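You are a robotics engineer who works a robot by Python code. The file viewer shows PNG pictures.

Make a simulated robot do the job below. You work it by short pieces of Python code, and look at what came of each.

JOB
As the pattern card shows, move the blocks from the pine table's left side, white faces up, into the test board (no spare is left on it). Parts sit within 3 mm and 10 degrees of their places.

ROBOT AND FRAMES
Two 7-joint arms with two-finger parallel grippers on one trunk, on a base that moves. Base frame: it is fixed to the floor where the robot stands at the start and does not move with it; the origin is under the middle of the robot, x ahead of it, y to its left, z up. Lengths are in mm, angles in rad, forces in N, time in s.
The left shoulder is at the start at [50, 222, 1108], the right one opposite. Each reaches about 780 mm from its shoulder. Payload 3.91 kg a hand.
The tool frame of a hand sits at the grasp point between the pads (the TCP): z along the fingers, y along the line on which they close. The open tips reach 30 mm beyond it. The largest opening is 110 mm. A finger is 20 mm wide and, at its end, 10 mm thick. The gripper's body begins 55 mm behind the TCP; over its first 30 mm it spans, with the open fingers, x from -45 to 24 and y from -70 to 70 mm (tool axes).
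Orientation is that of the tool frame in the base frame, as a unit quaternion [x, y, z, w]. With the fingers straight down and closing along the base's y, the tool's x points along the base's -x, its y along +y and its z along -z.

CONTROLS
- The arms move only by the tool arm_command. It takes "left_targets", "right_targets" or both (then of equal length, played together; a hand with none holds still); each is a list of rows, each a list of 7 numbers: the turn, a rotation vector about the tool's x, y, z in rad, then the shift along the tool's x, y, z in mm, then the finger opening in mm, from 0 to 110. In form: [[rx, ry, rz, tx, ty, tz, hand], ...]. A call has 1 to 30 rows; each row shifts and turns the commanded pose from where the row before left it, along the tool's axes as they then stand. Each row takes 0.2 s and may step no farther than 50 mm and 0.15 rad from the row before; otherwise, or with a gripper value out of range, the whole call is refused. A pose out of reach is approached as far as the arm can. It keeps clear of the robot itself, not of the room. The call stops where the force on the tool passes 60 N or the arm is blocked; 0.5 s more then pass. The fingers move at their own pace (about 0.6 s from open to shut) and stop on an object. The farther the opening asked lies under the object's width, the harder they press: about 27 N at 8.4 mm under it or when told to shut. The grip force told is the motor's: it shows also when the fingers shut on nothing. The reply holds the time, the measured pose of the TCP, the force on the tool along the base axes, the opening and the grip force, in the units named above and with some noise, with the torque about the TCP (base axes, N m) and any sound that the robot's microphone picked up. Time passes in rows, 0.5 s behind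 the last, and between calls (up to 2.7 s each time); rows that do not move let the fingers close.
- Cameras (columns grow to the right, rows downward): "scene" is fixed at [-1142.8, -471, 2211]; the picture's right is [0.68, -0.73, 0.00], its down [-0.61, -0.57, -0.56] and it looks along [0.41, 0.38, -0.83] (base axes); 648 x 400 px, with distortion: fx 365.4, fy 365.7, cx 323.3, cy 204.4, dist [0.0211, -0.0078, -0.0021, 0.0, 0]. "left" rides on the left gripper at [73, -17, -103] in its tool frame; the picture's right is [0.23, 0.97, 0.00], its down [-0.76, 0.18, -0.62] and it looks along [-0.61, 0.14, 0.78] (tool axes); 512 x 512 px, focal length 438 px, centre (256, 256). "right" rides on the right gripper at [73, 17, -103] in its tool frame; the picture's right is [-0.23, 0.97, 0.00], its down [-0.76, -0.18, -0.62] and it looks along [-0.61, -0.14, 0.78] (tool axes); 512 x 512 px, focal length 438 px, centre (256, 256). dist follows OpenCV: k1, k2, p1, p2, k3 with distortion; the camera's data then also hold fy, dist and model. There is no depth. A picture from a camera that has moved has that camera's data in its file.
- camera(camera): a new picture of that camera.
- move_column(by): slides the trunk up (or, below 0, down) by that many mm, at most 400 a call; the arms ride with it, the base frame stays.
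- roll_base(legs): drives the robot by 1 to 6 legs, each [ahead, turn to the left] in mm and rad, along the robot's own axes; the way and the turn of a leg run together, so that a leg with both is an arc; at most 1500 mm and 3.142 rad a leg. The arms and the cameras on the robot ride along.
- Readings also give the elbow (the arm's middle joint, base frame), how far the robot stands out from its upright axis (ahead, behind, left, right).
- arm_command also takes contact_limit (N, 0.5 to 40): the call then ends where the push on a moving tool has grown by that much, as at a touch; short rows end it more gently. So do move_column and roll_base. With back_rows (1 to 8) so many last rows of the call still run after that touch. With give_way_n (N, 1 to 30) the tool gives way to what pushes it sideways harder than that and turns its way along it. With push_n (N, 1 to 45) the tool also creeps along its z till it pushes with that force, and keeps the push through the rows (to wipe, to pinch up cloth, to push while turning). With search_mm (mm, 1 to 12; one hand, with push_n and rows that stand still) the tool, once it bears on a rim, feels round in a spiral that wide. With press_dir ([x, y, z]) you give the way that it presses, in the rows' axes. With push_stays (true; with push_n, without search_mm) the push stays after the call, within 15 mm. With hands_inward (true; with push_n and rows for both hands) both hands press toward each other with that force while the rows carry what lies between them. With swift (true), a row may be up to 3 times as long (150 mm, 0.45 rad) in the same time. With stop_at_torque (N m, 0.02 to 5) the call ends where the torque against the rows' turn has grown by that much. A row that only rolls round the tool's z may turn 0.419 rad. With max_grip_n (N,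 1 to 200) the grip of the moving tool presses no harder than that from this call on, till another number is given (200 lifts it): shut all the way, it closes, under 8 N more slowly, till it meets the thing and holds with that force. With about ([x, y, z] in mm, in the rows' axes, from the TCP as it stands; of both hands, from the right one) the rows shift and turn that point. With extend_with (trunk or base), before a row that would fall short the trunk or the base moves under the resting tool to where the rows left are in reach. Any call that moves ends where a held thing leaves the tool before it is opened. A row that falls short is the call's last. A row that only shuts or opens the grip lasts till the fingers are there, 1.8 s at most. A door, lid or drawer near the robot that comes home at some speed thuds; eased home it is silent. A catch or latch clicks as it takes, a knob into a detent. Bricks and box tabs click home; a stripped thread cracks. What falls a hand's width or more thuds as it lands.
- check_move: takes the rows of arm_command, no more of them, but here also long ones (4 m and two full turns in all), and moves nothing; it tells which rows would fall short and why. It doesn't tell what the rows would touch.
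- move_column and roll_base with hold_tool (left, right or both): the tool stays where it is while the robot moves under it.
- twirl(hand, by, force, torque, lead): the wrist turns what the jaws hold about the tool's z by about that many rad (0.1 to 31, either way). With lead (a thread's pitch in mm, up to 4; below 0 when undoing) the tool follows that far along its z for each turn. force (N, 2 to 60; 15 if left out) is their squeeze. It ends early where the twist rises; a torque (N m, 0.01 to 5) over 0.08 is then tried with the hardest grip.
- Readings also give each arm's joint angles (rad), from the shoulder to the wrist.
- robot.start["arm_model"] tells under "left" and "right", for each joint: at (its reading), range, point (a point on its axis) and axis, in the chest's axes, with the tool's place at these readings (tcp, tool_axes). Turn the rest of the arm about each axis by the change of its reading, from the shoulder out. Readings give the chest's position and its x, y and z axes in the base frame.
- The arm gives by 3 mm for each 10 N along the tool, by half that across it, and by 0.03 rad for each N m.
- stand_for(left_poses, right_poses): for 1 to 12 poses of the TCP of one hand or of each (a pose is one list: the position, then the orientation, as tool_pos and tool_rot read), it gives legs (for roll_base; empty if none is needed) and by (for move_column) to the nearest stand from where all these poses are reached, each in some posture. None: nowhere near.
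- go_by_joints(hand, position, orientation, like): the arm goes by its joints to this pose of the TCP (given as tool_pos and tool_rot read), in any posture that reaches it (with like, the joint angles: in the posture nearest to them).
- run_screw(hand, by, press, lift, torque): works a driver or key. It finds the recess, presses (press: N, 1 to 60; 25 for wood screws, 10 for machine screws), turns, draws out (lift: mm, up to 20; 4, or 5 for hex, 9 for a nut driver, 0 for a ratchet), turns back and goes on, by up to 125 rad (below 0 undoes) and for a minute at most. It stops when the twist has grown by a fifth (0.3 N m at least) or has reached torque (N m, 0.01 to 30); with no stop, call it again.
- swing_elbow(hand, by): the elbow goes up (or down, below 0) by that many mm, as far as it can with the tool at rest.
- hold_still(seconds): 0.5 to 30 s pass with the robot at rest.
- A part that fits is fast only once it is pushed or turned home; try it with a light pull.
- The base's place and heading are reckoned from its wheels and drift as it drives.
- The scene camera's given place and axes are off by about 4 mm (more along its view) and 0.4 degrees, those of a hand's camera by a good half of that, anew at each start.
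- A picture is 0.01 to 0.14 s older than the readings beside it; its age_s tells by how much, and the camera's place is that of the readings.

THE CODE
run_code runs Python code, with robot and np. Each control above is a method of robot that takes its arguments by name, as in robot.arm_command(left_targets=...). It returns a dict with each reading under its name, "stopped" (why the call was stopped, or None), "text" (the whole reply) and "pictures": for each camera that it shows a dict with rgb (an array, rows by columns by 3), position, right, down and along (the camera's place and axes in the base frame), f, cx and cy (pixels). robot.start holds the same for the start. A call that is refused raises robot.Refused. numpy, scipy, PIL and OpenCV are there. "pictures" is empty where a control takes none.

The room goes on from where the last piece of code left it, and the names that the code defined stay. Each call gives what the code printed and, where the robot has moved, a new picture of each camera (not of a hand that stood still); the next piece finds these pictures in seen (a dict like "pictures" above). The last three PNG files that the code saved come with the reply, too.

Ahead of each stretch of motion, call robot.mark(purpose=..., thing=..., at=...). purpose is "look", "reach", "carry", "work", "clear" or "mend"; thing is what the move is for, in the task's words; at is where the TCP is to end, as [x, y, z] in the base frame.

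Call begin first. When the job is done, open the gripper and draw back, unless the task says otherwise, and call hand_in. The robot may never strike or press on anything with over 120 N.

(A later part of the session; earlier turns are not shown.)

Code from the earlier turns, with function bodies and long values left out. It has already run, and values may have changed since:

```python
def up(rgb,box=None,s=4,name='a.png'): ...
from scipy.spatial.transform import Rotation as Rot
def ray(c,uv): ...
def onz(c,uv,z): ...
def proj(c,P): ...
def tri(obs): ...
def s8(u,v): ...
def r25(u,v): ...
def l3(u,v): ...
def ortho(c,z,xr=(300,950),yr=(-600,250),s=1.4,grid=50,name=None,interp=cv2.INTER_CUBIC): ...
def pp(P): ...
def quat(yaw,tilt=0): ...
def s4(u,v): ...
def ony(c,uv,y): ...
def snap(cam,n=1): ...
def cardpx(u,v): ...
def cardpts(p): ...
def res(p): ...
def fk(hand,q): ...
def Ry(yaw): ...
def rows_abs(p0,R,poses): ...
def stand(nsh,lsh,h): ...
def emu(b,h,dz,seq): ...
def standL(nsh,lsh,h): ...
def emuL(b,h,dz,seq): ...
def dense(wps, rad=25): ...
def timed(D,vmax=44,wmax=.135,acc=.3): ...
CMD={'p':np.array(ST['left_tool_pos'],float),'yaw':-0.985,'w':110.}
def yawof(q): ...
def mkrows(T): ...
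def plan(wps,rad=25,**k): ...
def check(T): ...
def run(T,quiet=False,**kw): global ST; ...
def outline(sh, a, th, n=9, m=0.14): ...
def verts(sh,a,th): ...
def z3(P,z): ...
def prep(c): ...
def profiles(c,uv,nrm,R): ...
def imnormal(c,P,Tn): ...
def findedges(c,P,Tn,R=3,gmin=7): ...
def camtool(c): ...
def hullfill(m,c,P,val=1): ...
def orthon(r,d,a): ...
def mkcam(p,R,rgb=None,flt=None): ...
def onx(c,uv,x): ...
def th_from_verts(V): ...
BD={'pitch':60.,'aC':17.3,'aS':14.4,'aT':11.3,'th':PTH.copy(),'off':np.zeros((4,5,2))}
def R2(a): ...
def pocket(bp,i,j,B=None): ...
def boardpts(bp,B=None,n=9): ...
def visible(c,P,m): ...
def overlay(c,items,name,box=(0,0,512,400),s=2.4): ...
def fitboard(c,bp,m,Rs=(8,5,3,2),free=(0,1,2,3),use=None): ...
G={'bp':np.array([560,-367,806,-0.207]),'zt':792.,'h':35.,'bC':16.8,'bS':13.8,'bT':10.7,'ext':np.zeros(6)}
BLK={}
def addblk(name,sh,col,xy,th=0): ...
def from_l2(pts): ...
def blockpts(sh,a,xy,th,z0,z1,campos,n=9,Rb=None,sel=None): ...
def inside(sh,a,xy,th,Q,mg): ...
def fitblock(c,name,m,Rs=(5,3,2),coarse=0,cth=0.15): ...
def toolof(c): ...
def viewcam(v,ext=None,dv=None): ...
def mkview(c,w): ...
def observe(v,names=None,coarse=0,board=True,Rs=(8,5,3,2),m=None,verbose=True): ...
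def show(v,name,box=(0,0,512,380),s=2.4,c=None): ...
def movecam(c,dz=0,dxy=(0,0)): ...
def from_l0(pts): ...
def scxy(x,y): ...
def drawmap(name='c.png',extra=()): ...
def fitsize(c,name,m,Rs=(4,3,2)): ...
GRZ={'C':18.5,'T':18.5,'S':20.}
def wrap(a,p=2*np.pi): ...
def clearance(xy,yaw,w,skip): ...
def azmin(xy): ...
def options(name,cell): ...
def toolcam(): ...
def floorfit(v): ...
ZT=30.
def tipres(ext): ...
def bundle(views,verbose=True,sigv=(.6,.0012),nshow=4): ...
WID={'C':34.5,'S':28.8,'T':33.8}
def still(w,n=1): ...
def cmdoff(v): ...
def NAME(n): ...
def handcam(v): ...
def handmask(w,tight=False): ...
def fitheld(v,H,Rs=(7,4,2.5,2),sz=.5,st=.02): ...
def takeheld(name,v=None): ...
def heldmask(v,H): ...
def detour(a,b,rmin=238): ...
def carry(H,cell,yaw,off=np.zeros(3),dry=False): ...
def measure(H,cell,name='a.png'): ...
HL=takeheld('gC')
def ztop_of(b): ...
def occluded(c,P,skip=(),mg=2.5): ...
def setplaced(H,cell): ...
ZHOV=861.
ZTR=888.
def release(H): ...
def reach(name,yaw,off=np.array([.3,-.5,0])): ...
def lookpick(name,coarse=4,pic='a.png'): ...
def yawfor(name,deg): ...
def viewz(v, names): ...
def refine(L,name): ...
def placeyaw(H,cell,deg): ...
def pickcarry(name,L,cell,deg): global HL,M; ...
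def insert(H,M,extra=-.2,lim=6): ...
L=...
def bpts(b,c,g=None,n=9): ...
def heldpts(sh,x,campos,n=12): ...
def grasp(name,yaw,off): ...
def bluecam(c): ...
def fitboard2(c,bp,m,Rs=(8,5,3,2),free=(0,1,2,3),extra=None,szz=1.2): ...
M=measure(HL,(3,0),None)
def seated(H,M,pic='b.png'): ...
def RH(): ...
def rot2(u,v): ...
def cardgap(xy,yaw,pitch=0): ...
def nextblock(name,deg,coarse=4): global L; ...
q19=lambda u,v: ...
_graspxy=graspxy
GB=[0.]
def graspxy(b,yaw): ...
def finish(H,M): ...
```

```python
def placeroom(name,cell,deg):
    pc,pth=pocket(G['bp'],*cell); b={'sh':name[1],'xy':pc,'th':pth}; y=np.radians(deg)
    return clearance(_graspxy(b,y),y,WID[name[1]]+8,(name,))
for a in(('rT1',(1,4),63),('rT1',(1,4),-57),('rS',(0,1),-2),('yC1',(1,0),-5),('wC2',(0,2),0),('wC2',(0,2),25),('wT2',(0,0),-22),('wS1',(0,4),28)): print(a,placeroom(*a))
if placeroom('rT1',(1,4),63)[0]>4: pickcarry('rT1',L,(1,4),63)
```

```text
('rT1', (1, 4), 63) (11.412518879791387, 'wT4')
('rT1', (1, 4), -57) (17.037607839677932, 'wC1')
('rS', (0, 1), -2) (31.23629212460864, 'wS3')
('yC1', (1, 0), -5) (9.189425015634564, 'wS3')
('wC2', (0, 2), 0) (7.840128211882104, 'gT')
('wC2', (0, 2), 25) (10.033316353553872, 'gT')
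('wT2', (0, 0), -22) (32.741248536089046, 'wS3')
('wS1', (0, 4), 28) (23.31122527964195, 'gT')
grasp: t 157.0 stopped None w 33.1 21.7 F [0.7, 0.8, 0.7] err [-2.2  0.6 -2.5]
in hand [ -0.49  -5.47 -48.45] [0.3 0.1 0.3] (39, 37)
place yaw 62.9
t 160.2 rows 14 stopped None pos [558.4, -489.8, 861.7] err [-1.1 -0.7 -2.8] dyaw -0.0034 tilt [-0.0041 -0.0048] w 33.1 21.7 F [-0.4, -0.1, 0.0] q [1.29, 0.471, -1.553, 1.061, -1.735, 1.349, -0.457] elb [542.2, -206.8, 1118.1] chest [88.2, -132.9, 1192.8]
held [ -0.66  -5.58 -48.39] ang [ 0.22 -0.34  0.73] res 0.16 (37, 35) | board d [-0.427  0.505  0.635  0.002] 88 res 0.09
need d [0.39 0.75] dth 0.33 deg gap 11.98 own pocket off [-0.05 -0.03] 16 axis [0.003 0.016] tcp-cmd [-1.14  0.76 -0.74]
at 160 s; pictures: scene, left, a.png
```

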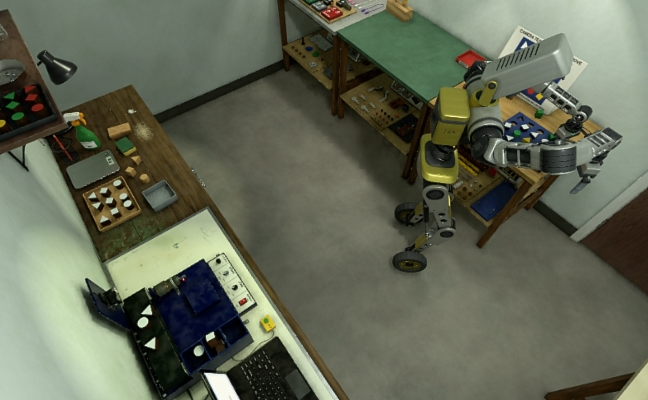

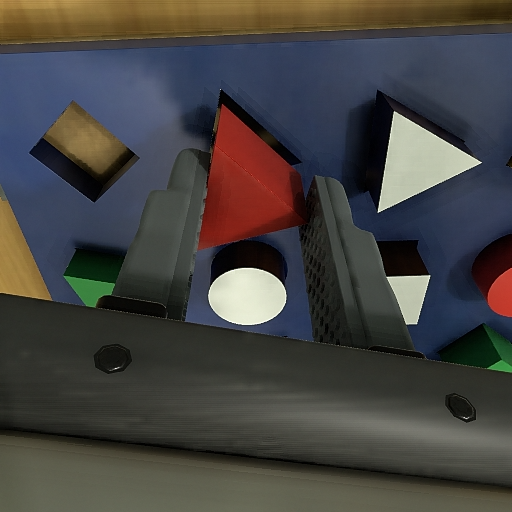

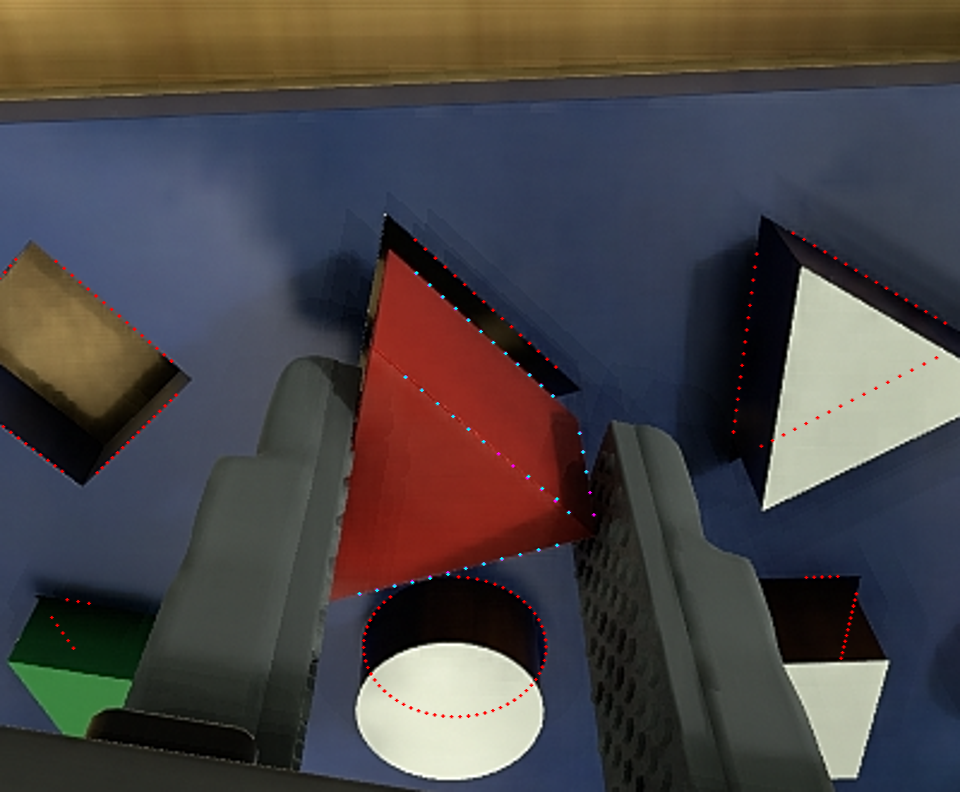

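```python
M['d']=M['d']-M['ax'][:2]*7
if finish(HL,M): nextblock('rS',70)
```

```text
insert: t 162.0 stopped None z 837.7 rim 852.5 floor 838.2 F [-0.2, -0.5, -0.8] w 33.1
seated: depth 13.1 off [0.86 0.16] slip px 0.52 n 67
released: w 42.3 None [-0.1, -0.7, 0.2]
t 166.7 rows 18 stopped None pos [713.2, 91.2, 860.3] err [-1.4  1.7 -0.7] dyaw -0.0033 tilt [-0.0021 -0.0039] w 42.3 0.0 F [-0.3, -0.3, 0.3] q [1.208, 1.937, -1.871, 1.489, -1.346, 0.949, -1.478] elb [492.5, 174.9, 1213.6] chest [88.0, -134.5, 1187.3]
rS d[ 0.8 -1.   0. ] 39/41
dyaw 0.2 off [-0.8  1.4 -0.6] clear (37.353794101898536, 'wT2') card 145
view dz 0.44 off [-0.8  1.4 -0.2]
ok True
at 167 s; pictures: scene, left, b.png, a.png
```

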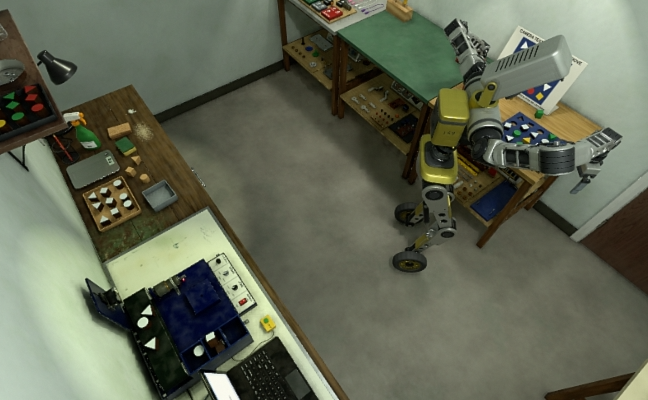

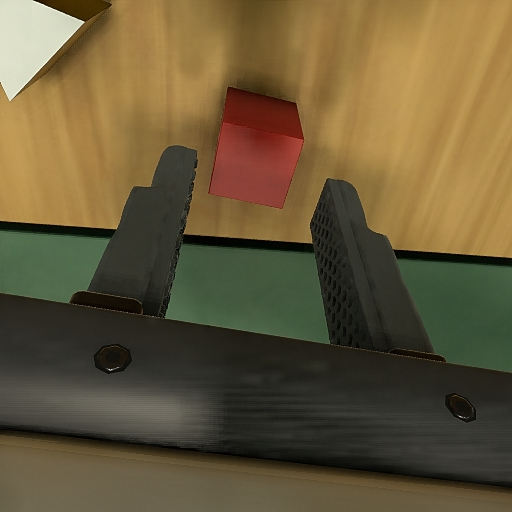

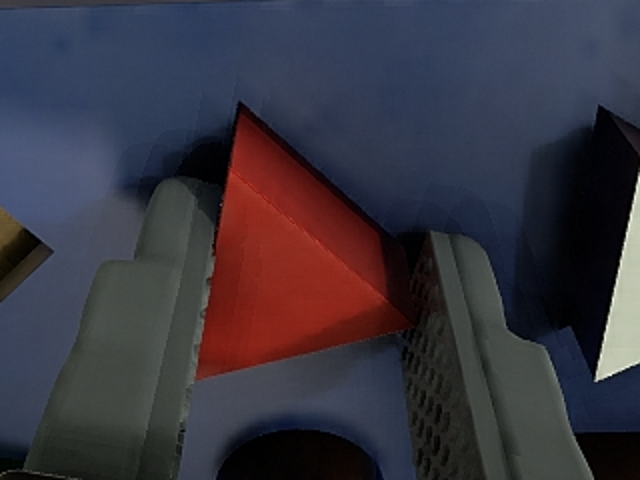

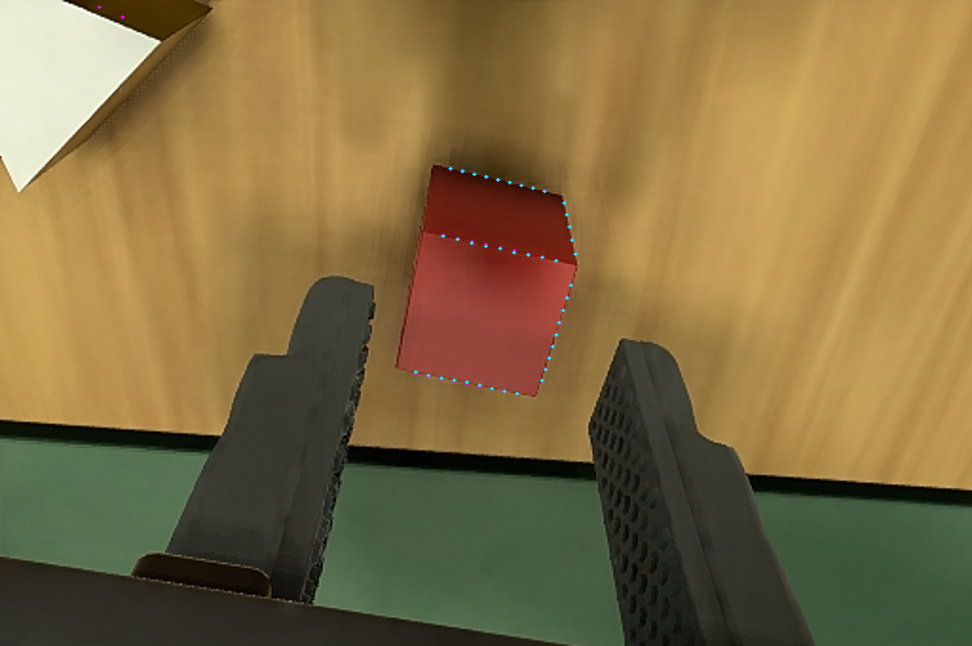

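```python
pickcarry('rS',L,(0,1),-2)
```

```text
grasp: t 168.4 stopped None w 28.1 21.4 F [0.2, 0.7, 1.0] err [-0.7  1.2 -1.9]
in hand [  0.     0.18 -49.47] [-0.4 -0.2  0. ] (40, 40)
place yaw -1.4
t 171.7 rows 14 stopped None pos [661.4, -323.5, 863.7] err [-2.4 -0.2 -1.8] dyaw 0.0026 tilt [ 0.006  -0.0021] w 28.1 21.1 F [-0.2, 0.2, -0.1] q [1.265, 1.019, -1.583, 1.414, -1.693, 1.274, -1.768] elb [597.1, -58.2, 1138.3] chest [87.5, -134.4, 1191.3]
held [ -0.11   0.17 -49.28] ang [-0.26  0.04 -0.39] res 0.06 (40, 40) | board d [-0.32   0.668 -0.912  0.001] 88 res 0.09
need d [0.13 1.1 ] dth -0.16 deg gap 12.74 own pocket off [-0.01  0.  ] 16 axis [-0.011  0.003] tcp-cmd [-1.28  0.57 -1.65]
at 172 s; pictures: scene, left, a.png
```

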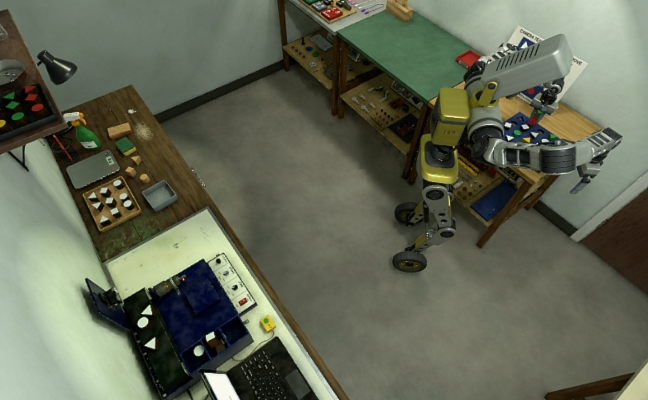

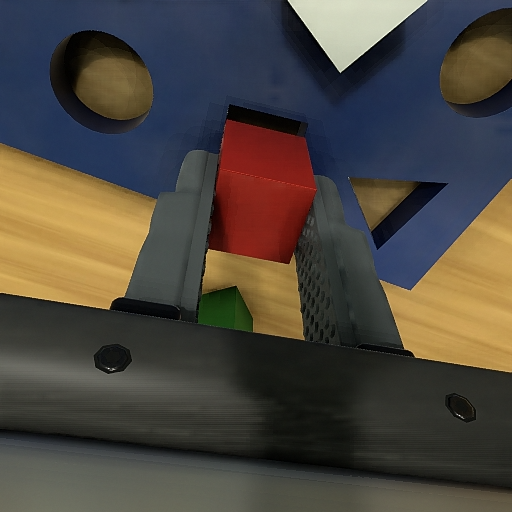

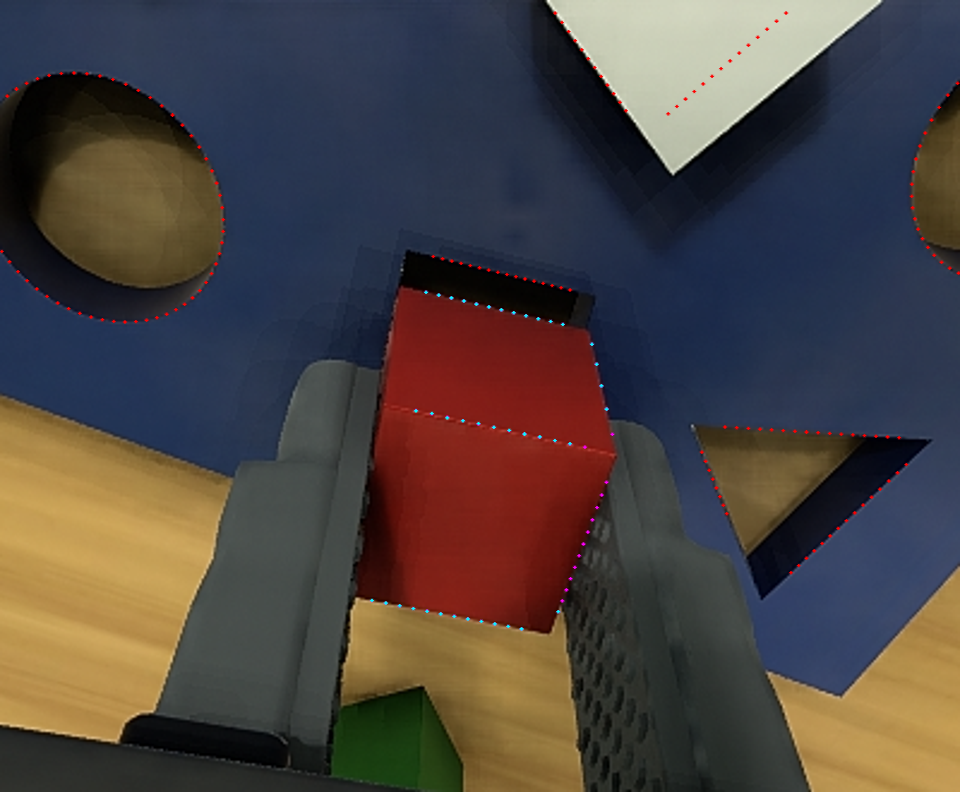

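```python
M['d']=M['d']*.9
if finish(HL,M): nextblock('yC1',-4)
```

```text
insert: t 173.4 stopped None z 836.9 rim 852.7 floor 838.4 F [1.1, -0.9, 0.3] w 28.1
seated: depth 13.9 off [-0.23  0.59] slip px 0.30 n 68
released: w 37.0 None [-0.4, 0.7, -0.1]
t 176.9 rows 12 stopped None pos [812.7, -63.9, 858.4] err [-1.9  1.4 -2.6] dyaw 0.0018 tilt [-0.002   0.0001] w 48.1 0.0 F [-0.4, -0.3, -0.1] q [1.082, 1.408, -1.525, 1.012, -1.395, 1.161, -2.658] elb [575.1, 54.4, 1163.3] chest [87.5, -134.4, 1191.3]
yC1 d[-1.1  0.1  0. ] 43/46; wS1 d[-2.  -1.8 -0.3] 30/30; yC2 d[-1.4  1.3  0. ] 42/42; wT2 d[-1.  -0.3  0.2] 13/13
dyaw 0.0 off [-2.3  0.4 -2.5] clear (19.49530029296875, 'yC2') card 39
view dz 0.88 off [-2.3  0.4 -1.6]
ok True
at 177 s; pictures: scene, left, b.png, a.png
```

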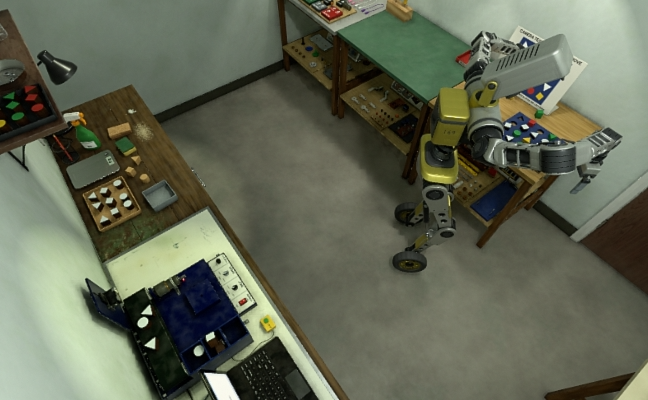

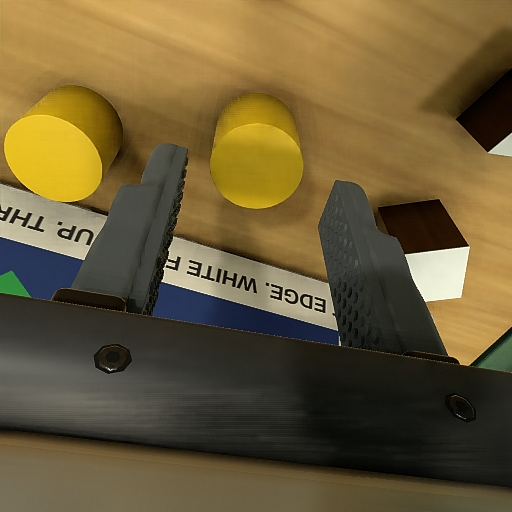

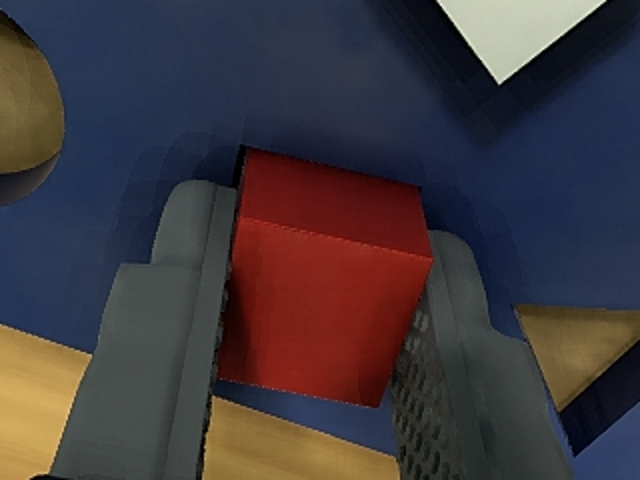

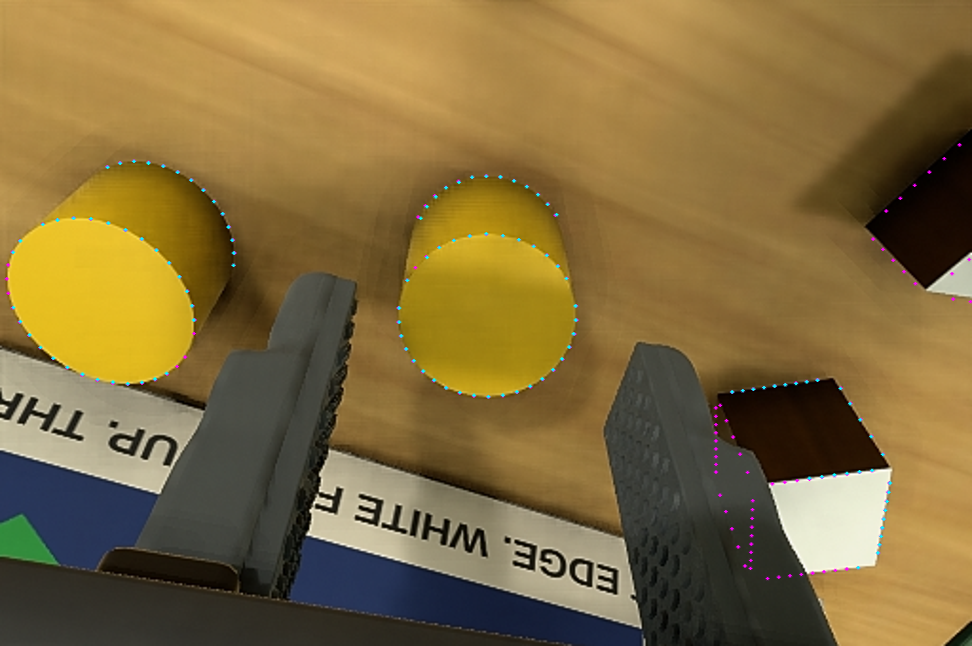

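```python
OFFB=np.array([-.8,.5,-.6])
pickcarry('yC1',L,(1,0),-4)
```

```text
grasp: t 178.7 stopped None w 33.6 21.8 F [-0.5, 0.2, 0.1] err [-0.9  1.1 -2.4]
in hand [ -0.58   0.26 -49.03] [ 0.  -0.1  0.2] (52, 48)
place yaw -4.0
t 181.3 rows 11 stopped None pos [615.7, -249.6, 863.9] err [-1.1  0.  -1.5] dyaw 0.0018 tilt [-0.0021 -0.0019] w 33.6 21.7 F [0.1, 0.9, 1.2] q [1.21, 1.278, -1.6, 1.798, -1.765, 1.229, -1.669] elb [590.1, 16.5, 1154.4] chest [88.7, -133.1, 1190.6]
held [ -0.67   0.11 -48.83] ang [ 0.   -0.21 -0.18] res 0.14 (52, 51) | board d [-0.308 -0.734  0.078 -0.   ] 49 res 0.08
need d [-0.06  0.57] dth 0.00 deg gap 12.09 own pocket off [ 0.   -0.05] 29 axis [-0.004  0.007] tcp-cmd [-0.97 -0.53 -1.63]
at 181 s; pictures: scene, left, a.png
```

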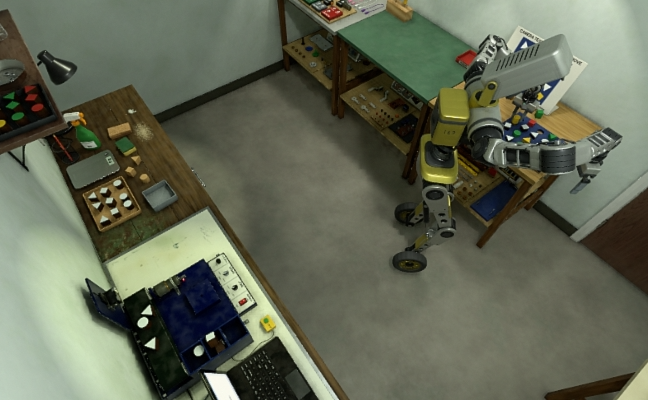

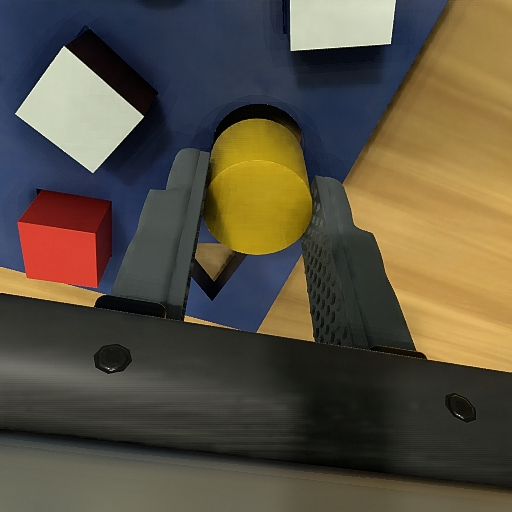

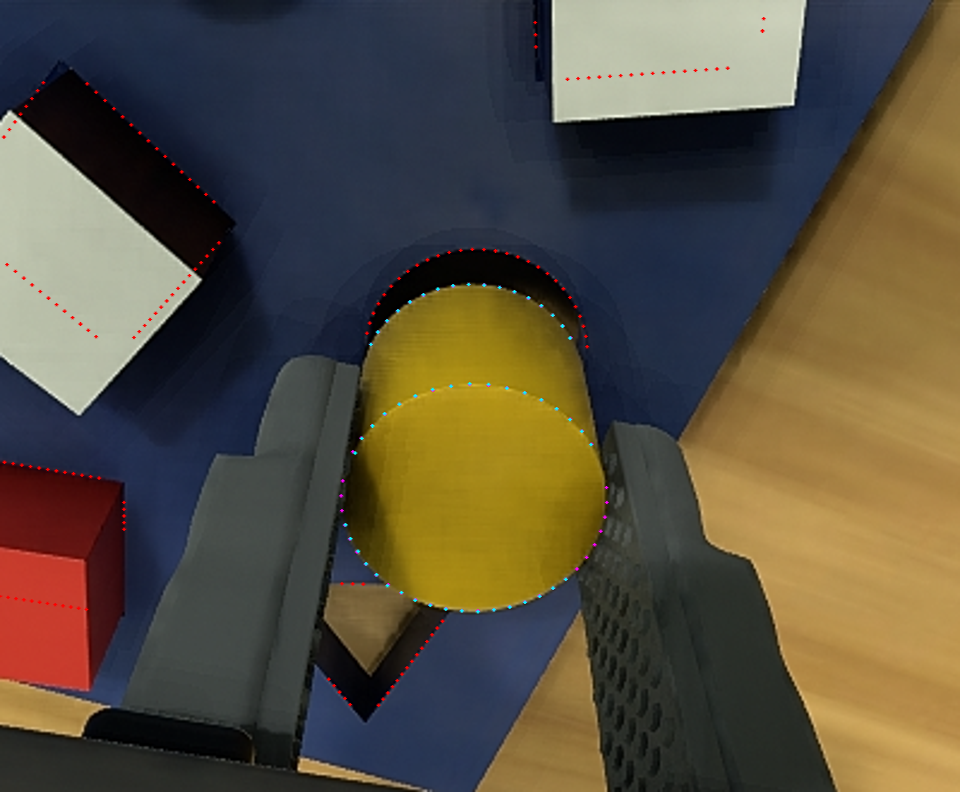

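```python
M['d']=M['d']*.7
if finish(HL,M): nextblock('wC2',15)
```

```text
insert: t 183.1 stopped None z 838.6 rim 853.3 floor 839.0 F [0.4, -0.1, -0.4] w 33.6
seated: depth 13.8 off [-0.32  0.35] slip px 0.33 n 32
released: w 42.4 None [-0.1, 0.3, -0.2]
t 186.2 rows 10 stopped None pos [602.9, -23.7, 860.5] err [-1.8  1.5 -0.5] dyaw 0.0011 tilt [ 0.0005 -0.004 ] w 47.3 0.0 F [-0.4, 0.5, 0.4] q [1.124, 1.948, -1.812, 2.066, -1.758, 0.915, -1.731] elb [488.9, 172.6, 1225.4] chest [88.2, -134.4, 1191.4]
wC2 d[-0.6  0.5  0. ] 45/45
dyaw 0.0 off [-2.   2.3 -1.8] clear (99, None) card 234
view dz 0.29 off [-2.   2.3 -1.5]
ok True
at 186 s; pictures: scene, left, b.png, a.png
```

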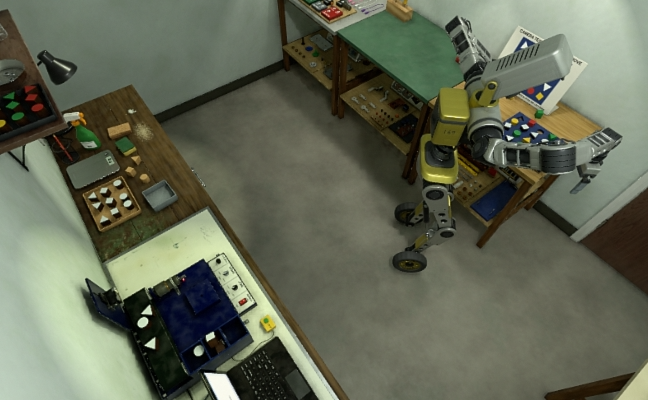

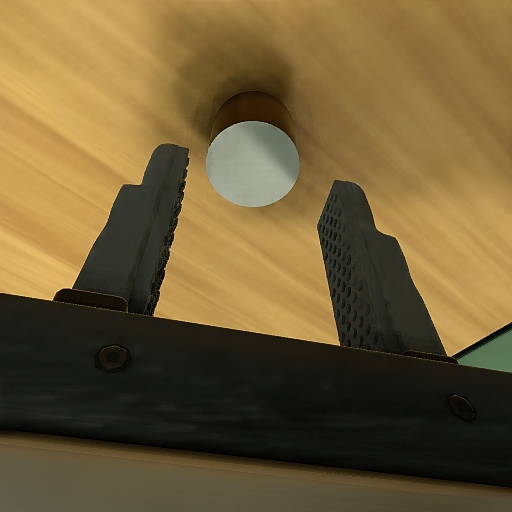

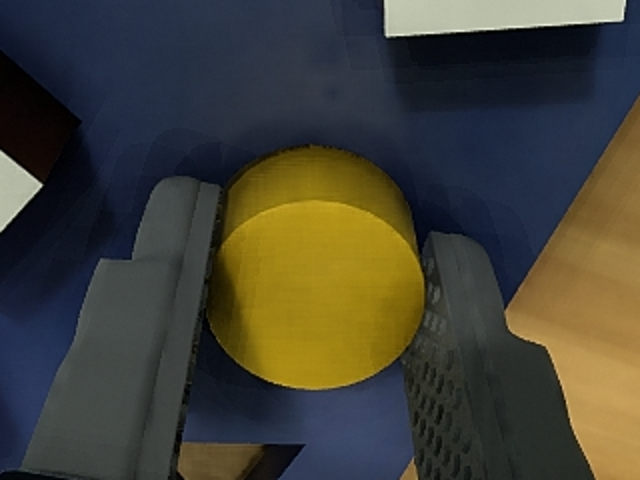

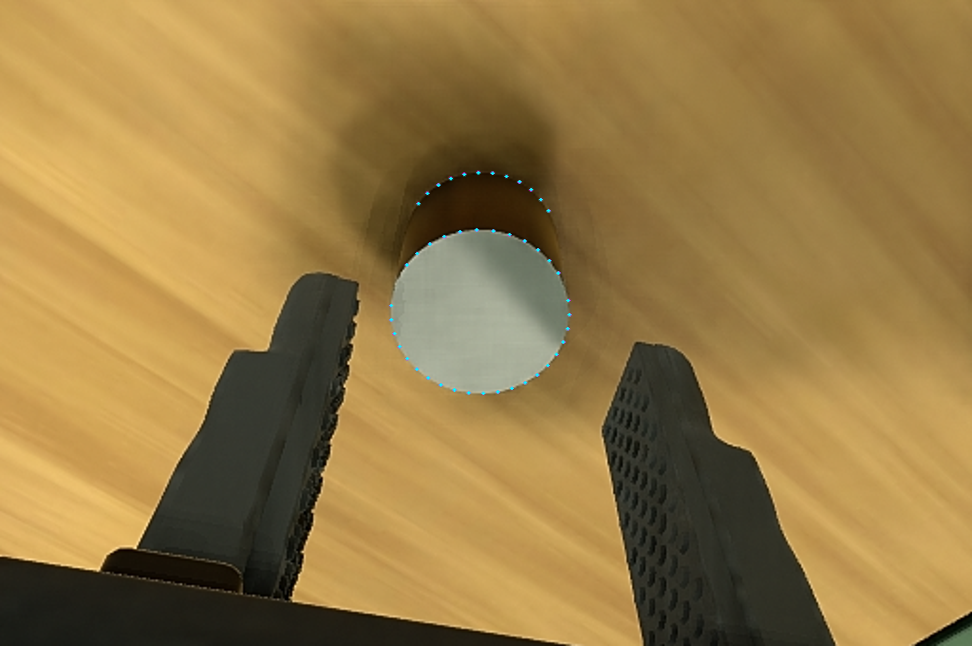

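```python
print([(d,placeroom('wC2',(0,2),d)) for d in(15,25,35)])
pickcarry('wC2',L,(0,2),28)
```

```text
[(15, (6.529712581038657, 'gT')), (25, (10.033316353553872, 'gT')), (35, (15.540099705023005, 'gT'))]
grasp: t 187.8 stopped None w 33.4 21.5 F [0.4, -0.1, 0.3] err [-1.6  0.3 -1.2]
in hand [ -0.29   0.19 -48.48] [ 0.  -0.  -0.2] (49, 49)
place yaw 28.0
t 190.8 rows 13 stopped None pos [648.3, -383.3, 861.8] err [-2.9  0.3 -3. ] dyaw 0.0022 tilt [-0.0024  0.0015] w 33.4 21.2 F [0.0, -0.1, 0.9] q [1.267, 0.826, -1.548, 1.239, -1.7, 1.316, -1.241] elb [588.2, -111.4, 1130.1] chest [88.2, -134.3, 1191.3]
held [ -0.31   0.21 -48.44] ang [ 0.   -0.04 -0.25] res 0.05 (52, 52) | board d [ 0.466  0.726 -0.132 -0.   ] 48 res 0.09
need d [ 1.04 -0.07] dth 0.00 deg gap 12.16 own pocket off [ 0.03 -0.03] 26 axis [-0.001 -0.001] tcp-cmd [-1.21  1.27 -1.61]
at 191 s; pictures: scene, left, a.png
```

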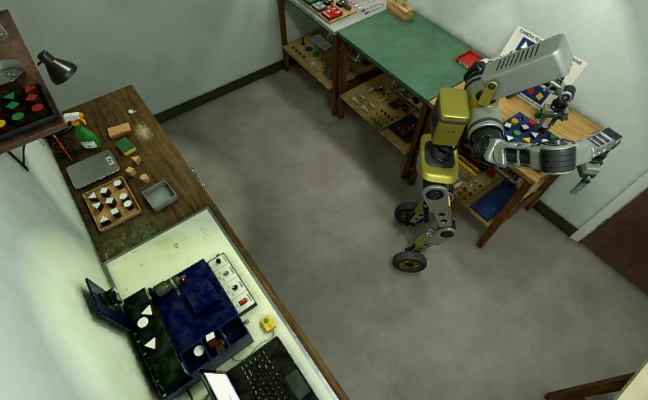

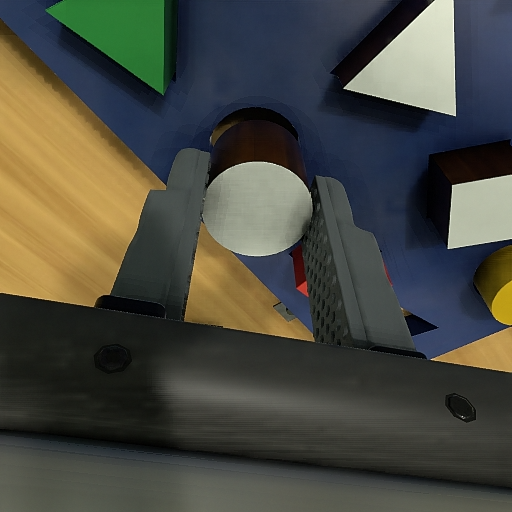

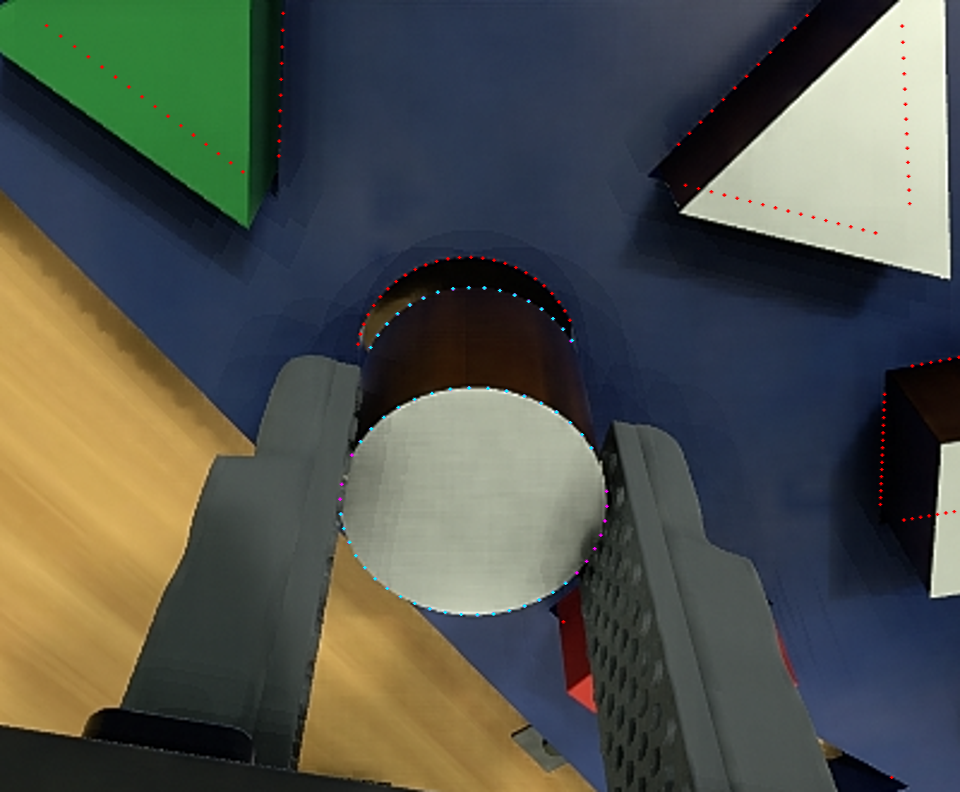

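```python
M['d']=M['d']*.85
if finish(HL,M): nextblock('wT2',31)
```

```text
insert: t 192.7 stopped None z 837.5 rim 852.6 floor 838.3 F [1.0, 0.3, 1.3] w 33.4
seated: depth 13.4 off [ 0.45 -0.18] slip px 0.15 n 25
released: w 42.7 None [0.3, 0.4, -1.1]
t 196.8 rows 15 stopped None pos [783.5, 32.2, 858.9] err [-2.6  1.6 -2.1] dyaw -0.0003 tilt [ 0.0049 -0.0028] w 47.0 0.1 F [0.0, -0.1, -0.6] q [1.054, 1.658, -1.658, 1.178, -1.269, 1.038, -2.189] elb [546.4, 115.8, 1191.2] chest [88.2, -133.7, 1187.8]
wT2 d[0.  0.9 0.3] 46/46
dyaw 0.4 off [-1.7  1.8 -1.4] clear (24.010907763405456, 'wS1') card 59
view dz 0.02 off [-1.7  1.8 -1.4]
ok True
at 197 s; pictures: scene, left, b.png, a.png
```

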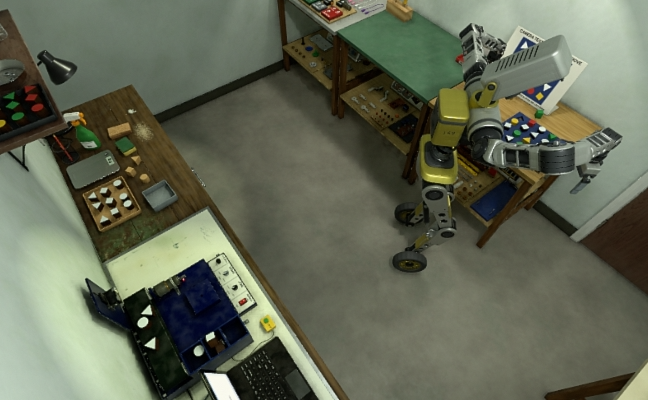

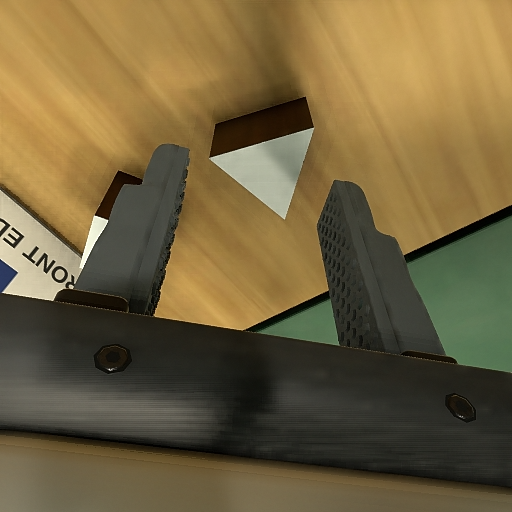

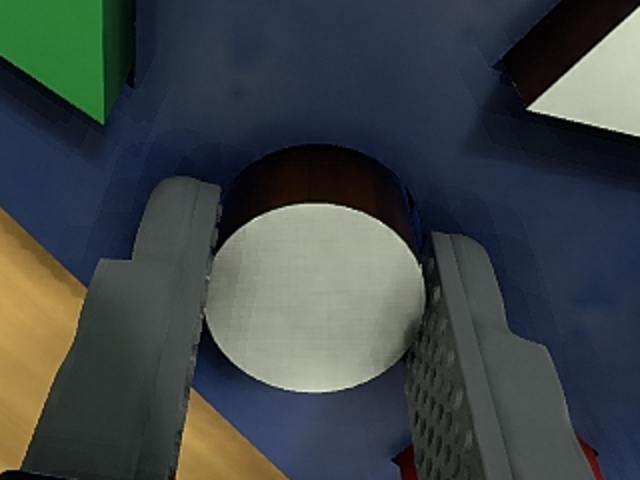

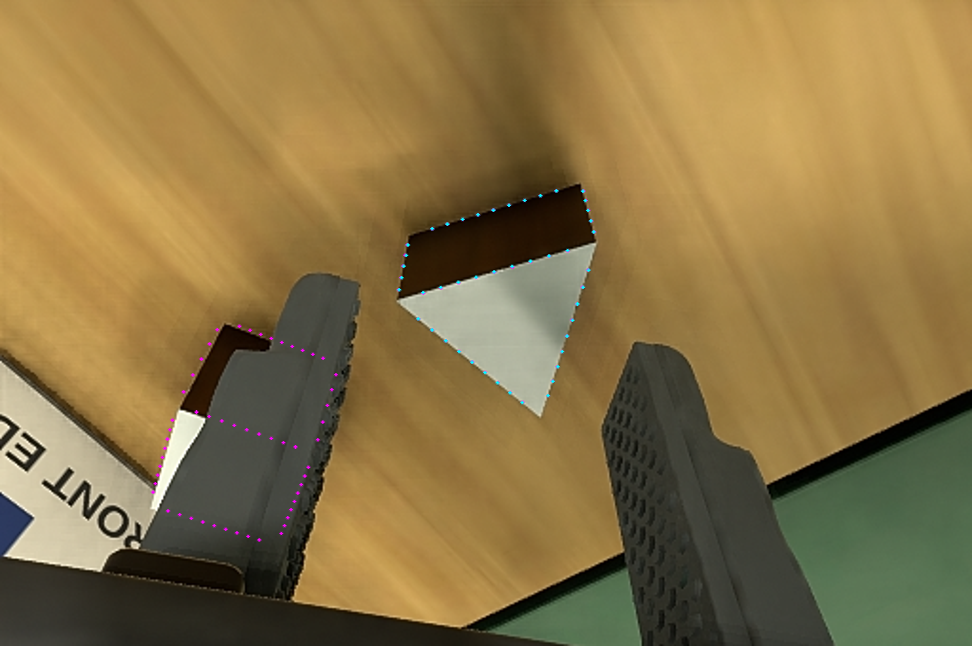

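```python
OFFB=np.array([-1.,.4,-.8])
pickcarry('wT2',L,(0,0),-22)
```

```text
grasp: t 198.5 stopped None w 33.1 21.3 F [-0.3, 0.6, 0.6] err [-1.5 -0.5 -2.2]
in hand [  0.71   5.67 -48.66] [ 0.  -0.  -0.1] (44, 43)
place yaw -22.0
t 201.3 rows 12 stopped None pos [673.9, -267.3, 862.8] err [-0.4 -0.1 -2.4] dyaw 0.0017 tilt [ 0.0016 -0.0023] w 33.1 21.3 F [0.1, -0.3, -0.2] q [1.234, 1.192, -1.58, 1.531, -1.684, 1.243, -2.182] elb [592.5, -5.1, 1148.8] chest [87.9, -133.7, 1188.3]
held [  0.54   5.55 -48.52] ang [ 0.02 -0.21 -0.11] res 0.10 (39, 36) | board d [-1.311 -0.142 -0.171 -0.001] 21 res 0.02
need d [-0.32  0.16] dth -0.06 deg gap 12.28 own pocket off [0. 0.] 16 axis [-0.001  0.008] tcp-cmd [-1.67  0.21 -1.82]
at 201 s; pictures: scene, left, a.png
```

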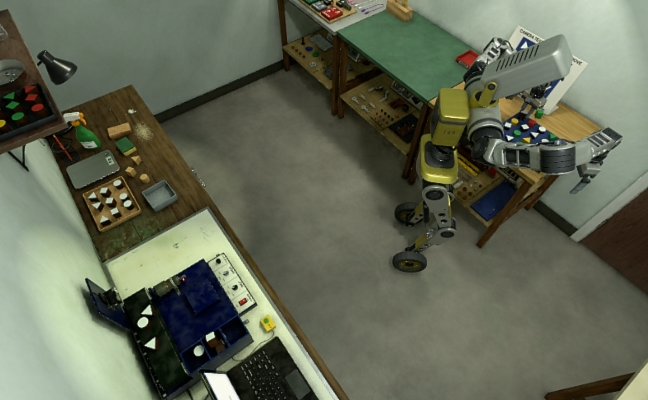

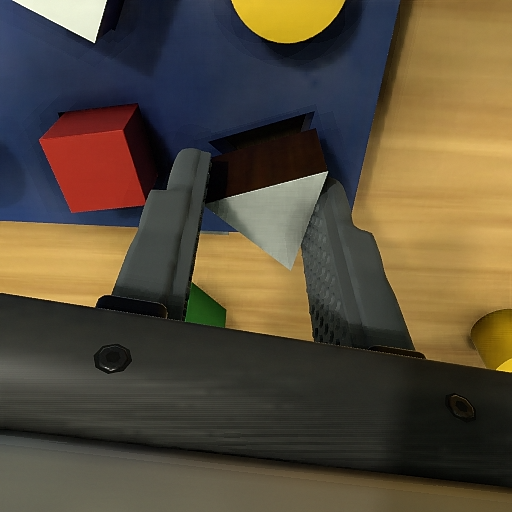

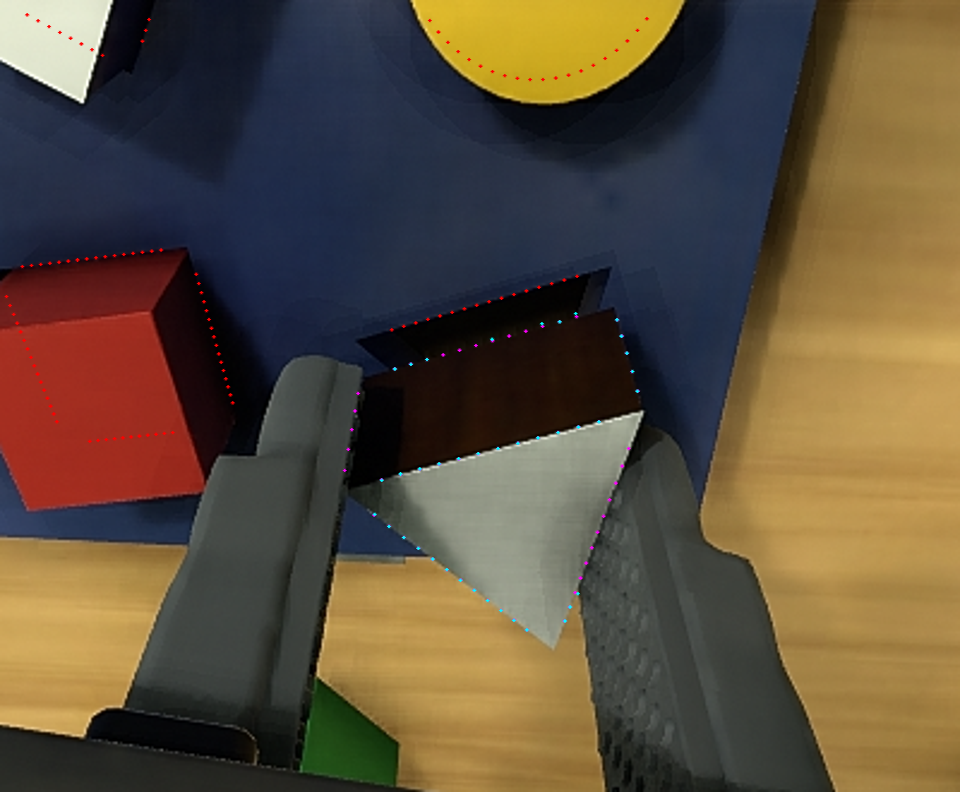

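```python
cM=viewcam(M['v']); ov=lambda u,v:(60+u/2.4-.5,v/2.4-.5)
Qc=onz(cM,np.array([ov(355,341),ov(612,266)]),M['bp'][2])[:,:2]; pc,pth=pocket(M['bp'],0,0); V=verts('T',BD['aT'],pth)+pc
dd=np.array([q-V[np.linalg.norm(V-q,axis=1).argmin()] for q in Qc]); print('corner offsets',dd.round(2),dd.mean(0).round(2))
M['d']=M['d']+.6*dd.mean(0)
done=finish(HL,M)
PIT=np.radians(12); R0b=Rot.from_quat([0,1,0,0])
def Rp(yaw,p): return Rot.from_euler('z',yaw)*Rot.from_euler('y',-p)*R0b
b=BLK['wS1']; y=yawfor('wS1',19); GB[0]=6.; xy=graspxy(b,y); print(np.degrees(y),xy,'card gap upright %.1f leaned %.1f'%(cardgap(b['xy'],y),cardgap(xy,y,PIT)),Rp(y,PIT).apply([0,0,1]))
pc,_=pocket(G['bp'],0,4)
for yp in(28,-62):
    yp=np.radians(yp); q=pc-6*np.array([np.cos(yp),np.sin(yp)])
    seq=[([*CMD['p'][:2],ZTR],Rp(CMD['yaw'],0),42),([*xy,ZTR],Rp(y,PIT),42),([*xy,827],Rp(y,PIT),42),([*xy,898],Rp(y,PIT),42),([*q,898],Rp(yp,PIT),42),([*q,835],Rp(yp,PIT),42)]
    print(robot.check_move(left_targets=rows_abs(CMD['p'],Ry(CMD['yaw']),seq))['text'])
```

```text
corner offsets [[ 0.14 -0.39]
 [ 0.02 -0.4 ]] [ 0.08 -0.4 ]
insert: t 203.0 stopped None z 837.3 rim 852.9 floor 838.6 F [-0.9, -0.3, 0.7] w 33.1
seated: depth 13.9 off [1.   0.23] slip px 0.21 n 14
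released: w 42.2 None [0.8, 0.4, 0.7]
18.969673772020066 [843.42924651  15.01482194] card gap upright -0.7 leaned 22.7 [ 0.19662017  0.06758537 -0.9781476 ]
every row is in reach
every row is in reach
at 204 s; pictures: scene, left, b.png
```

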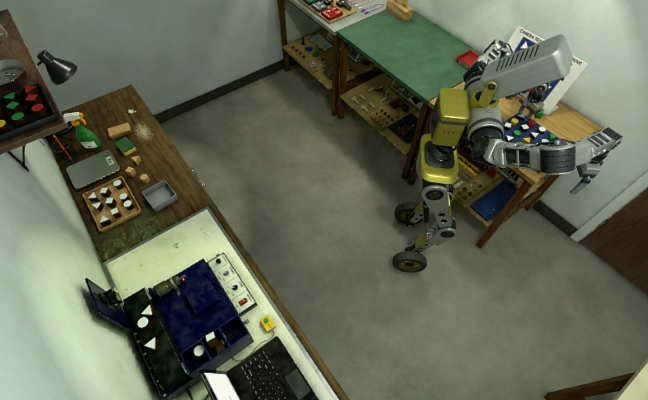

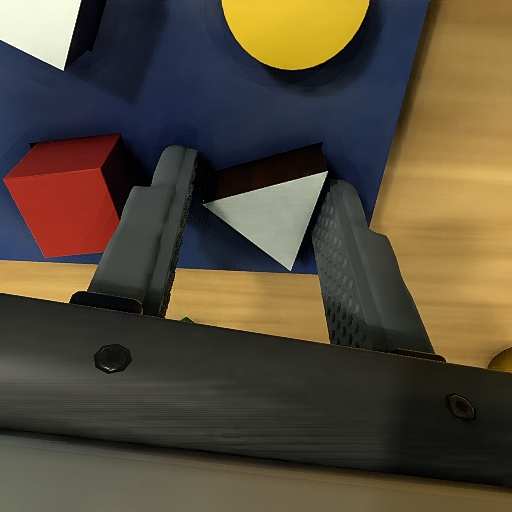

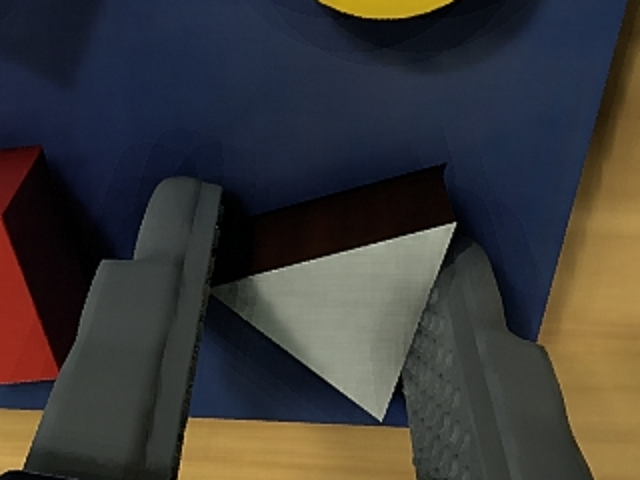

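```python
PIT=np.radians(10); GB[0]=5.
xy=graspxy(b,y)-np.array([-1.5,1.]); w=WID['S']+14; a=CMD['p'][:2].copy()
T=plan([([*a,ZTR],CMD['yaw'],CMD['w']),([*xy,ZTR],y,w),([*xy,ZHOV],y,w)],rad=[27,24])
fr=np.clip(((T[:,:2]-a)@(xy-a))/((xy-a)@(xy-a))/.9,0,1)
rows=rows_abs(CMD['p'],Ry(CMD['yaw']),[(t[:3],Rp(t[3],PIT*f),t[4]) for t,f in zip(T,fr)])
t=robot.check_move(left_targets=rows)['text']; print(t,np.linalg.norm(np.array(rows)[:,:3],axis=1).max())
if 'every row' in t:
    robot.mark(purpose='reach',thing=NAME('wS1'),at=[float(xy[0]),float(xy[1]),float(G['zt']+GRZ['S']+ZT)])
    ST=r=robot.arm_command(left_targets=rows); CMD.update(p=T[-1,:3].copy(),yaw=float(y),w=float(w))
    R0=Rot.from_euler('y',-PIT)*R0b; R0m=R0.as_matrix()
    print(r['stopped'],r['left_tool_pos'],r['left_wrist_force'],(Ry(y).inv()*Rot.from_quat(r['left_tool_rot'])).as_rotvec().round(4))
    L=lookpick('wS1'); refine(L,'wS1'); print(L['ok'])
```

```text
every row is in reach 0.09601999707001657
None [844.2, 15.6, 860.1] [0.1, 0.0, 0.4] [ 0.0011 -0.002   0.    ]
wS1 d[ 0.8 -0.2 -0.1] 41/41
dyaw -0.1 off [-1.1  0.6 -1. ] clear (99, None) card 18
view dz 0.41 off [-1.1  0.6 -0.6]
True
at 206 s; pictures: scene, left, a.png
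```

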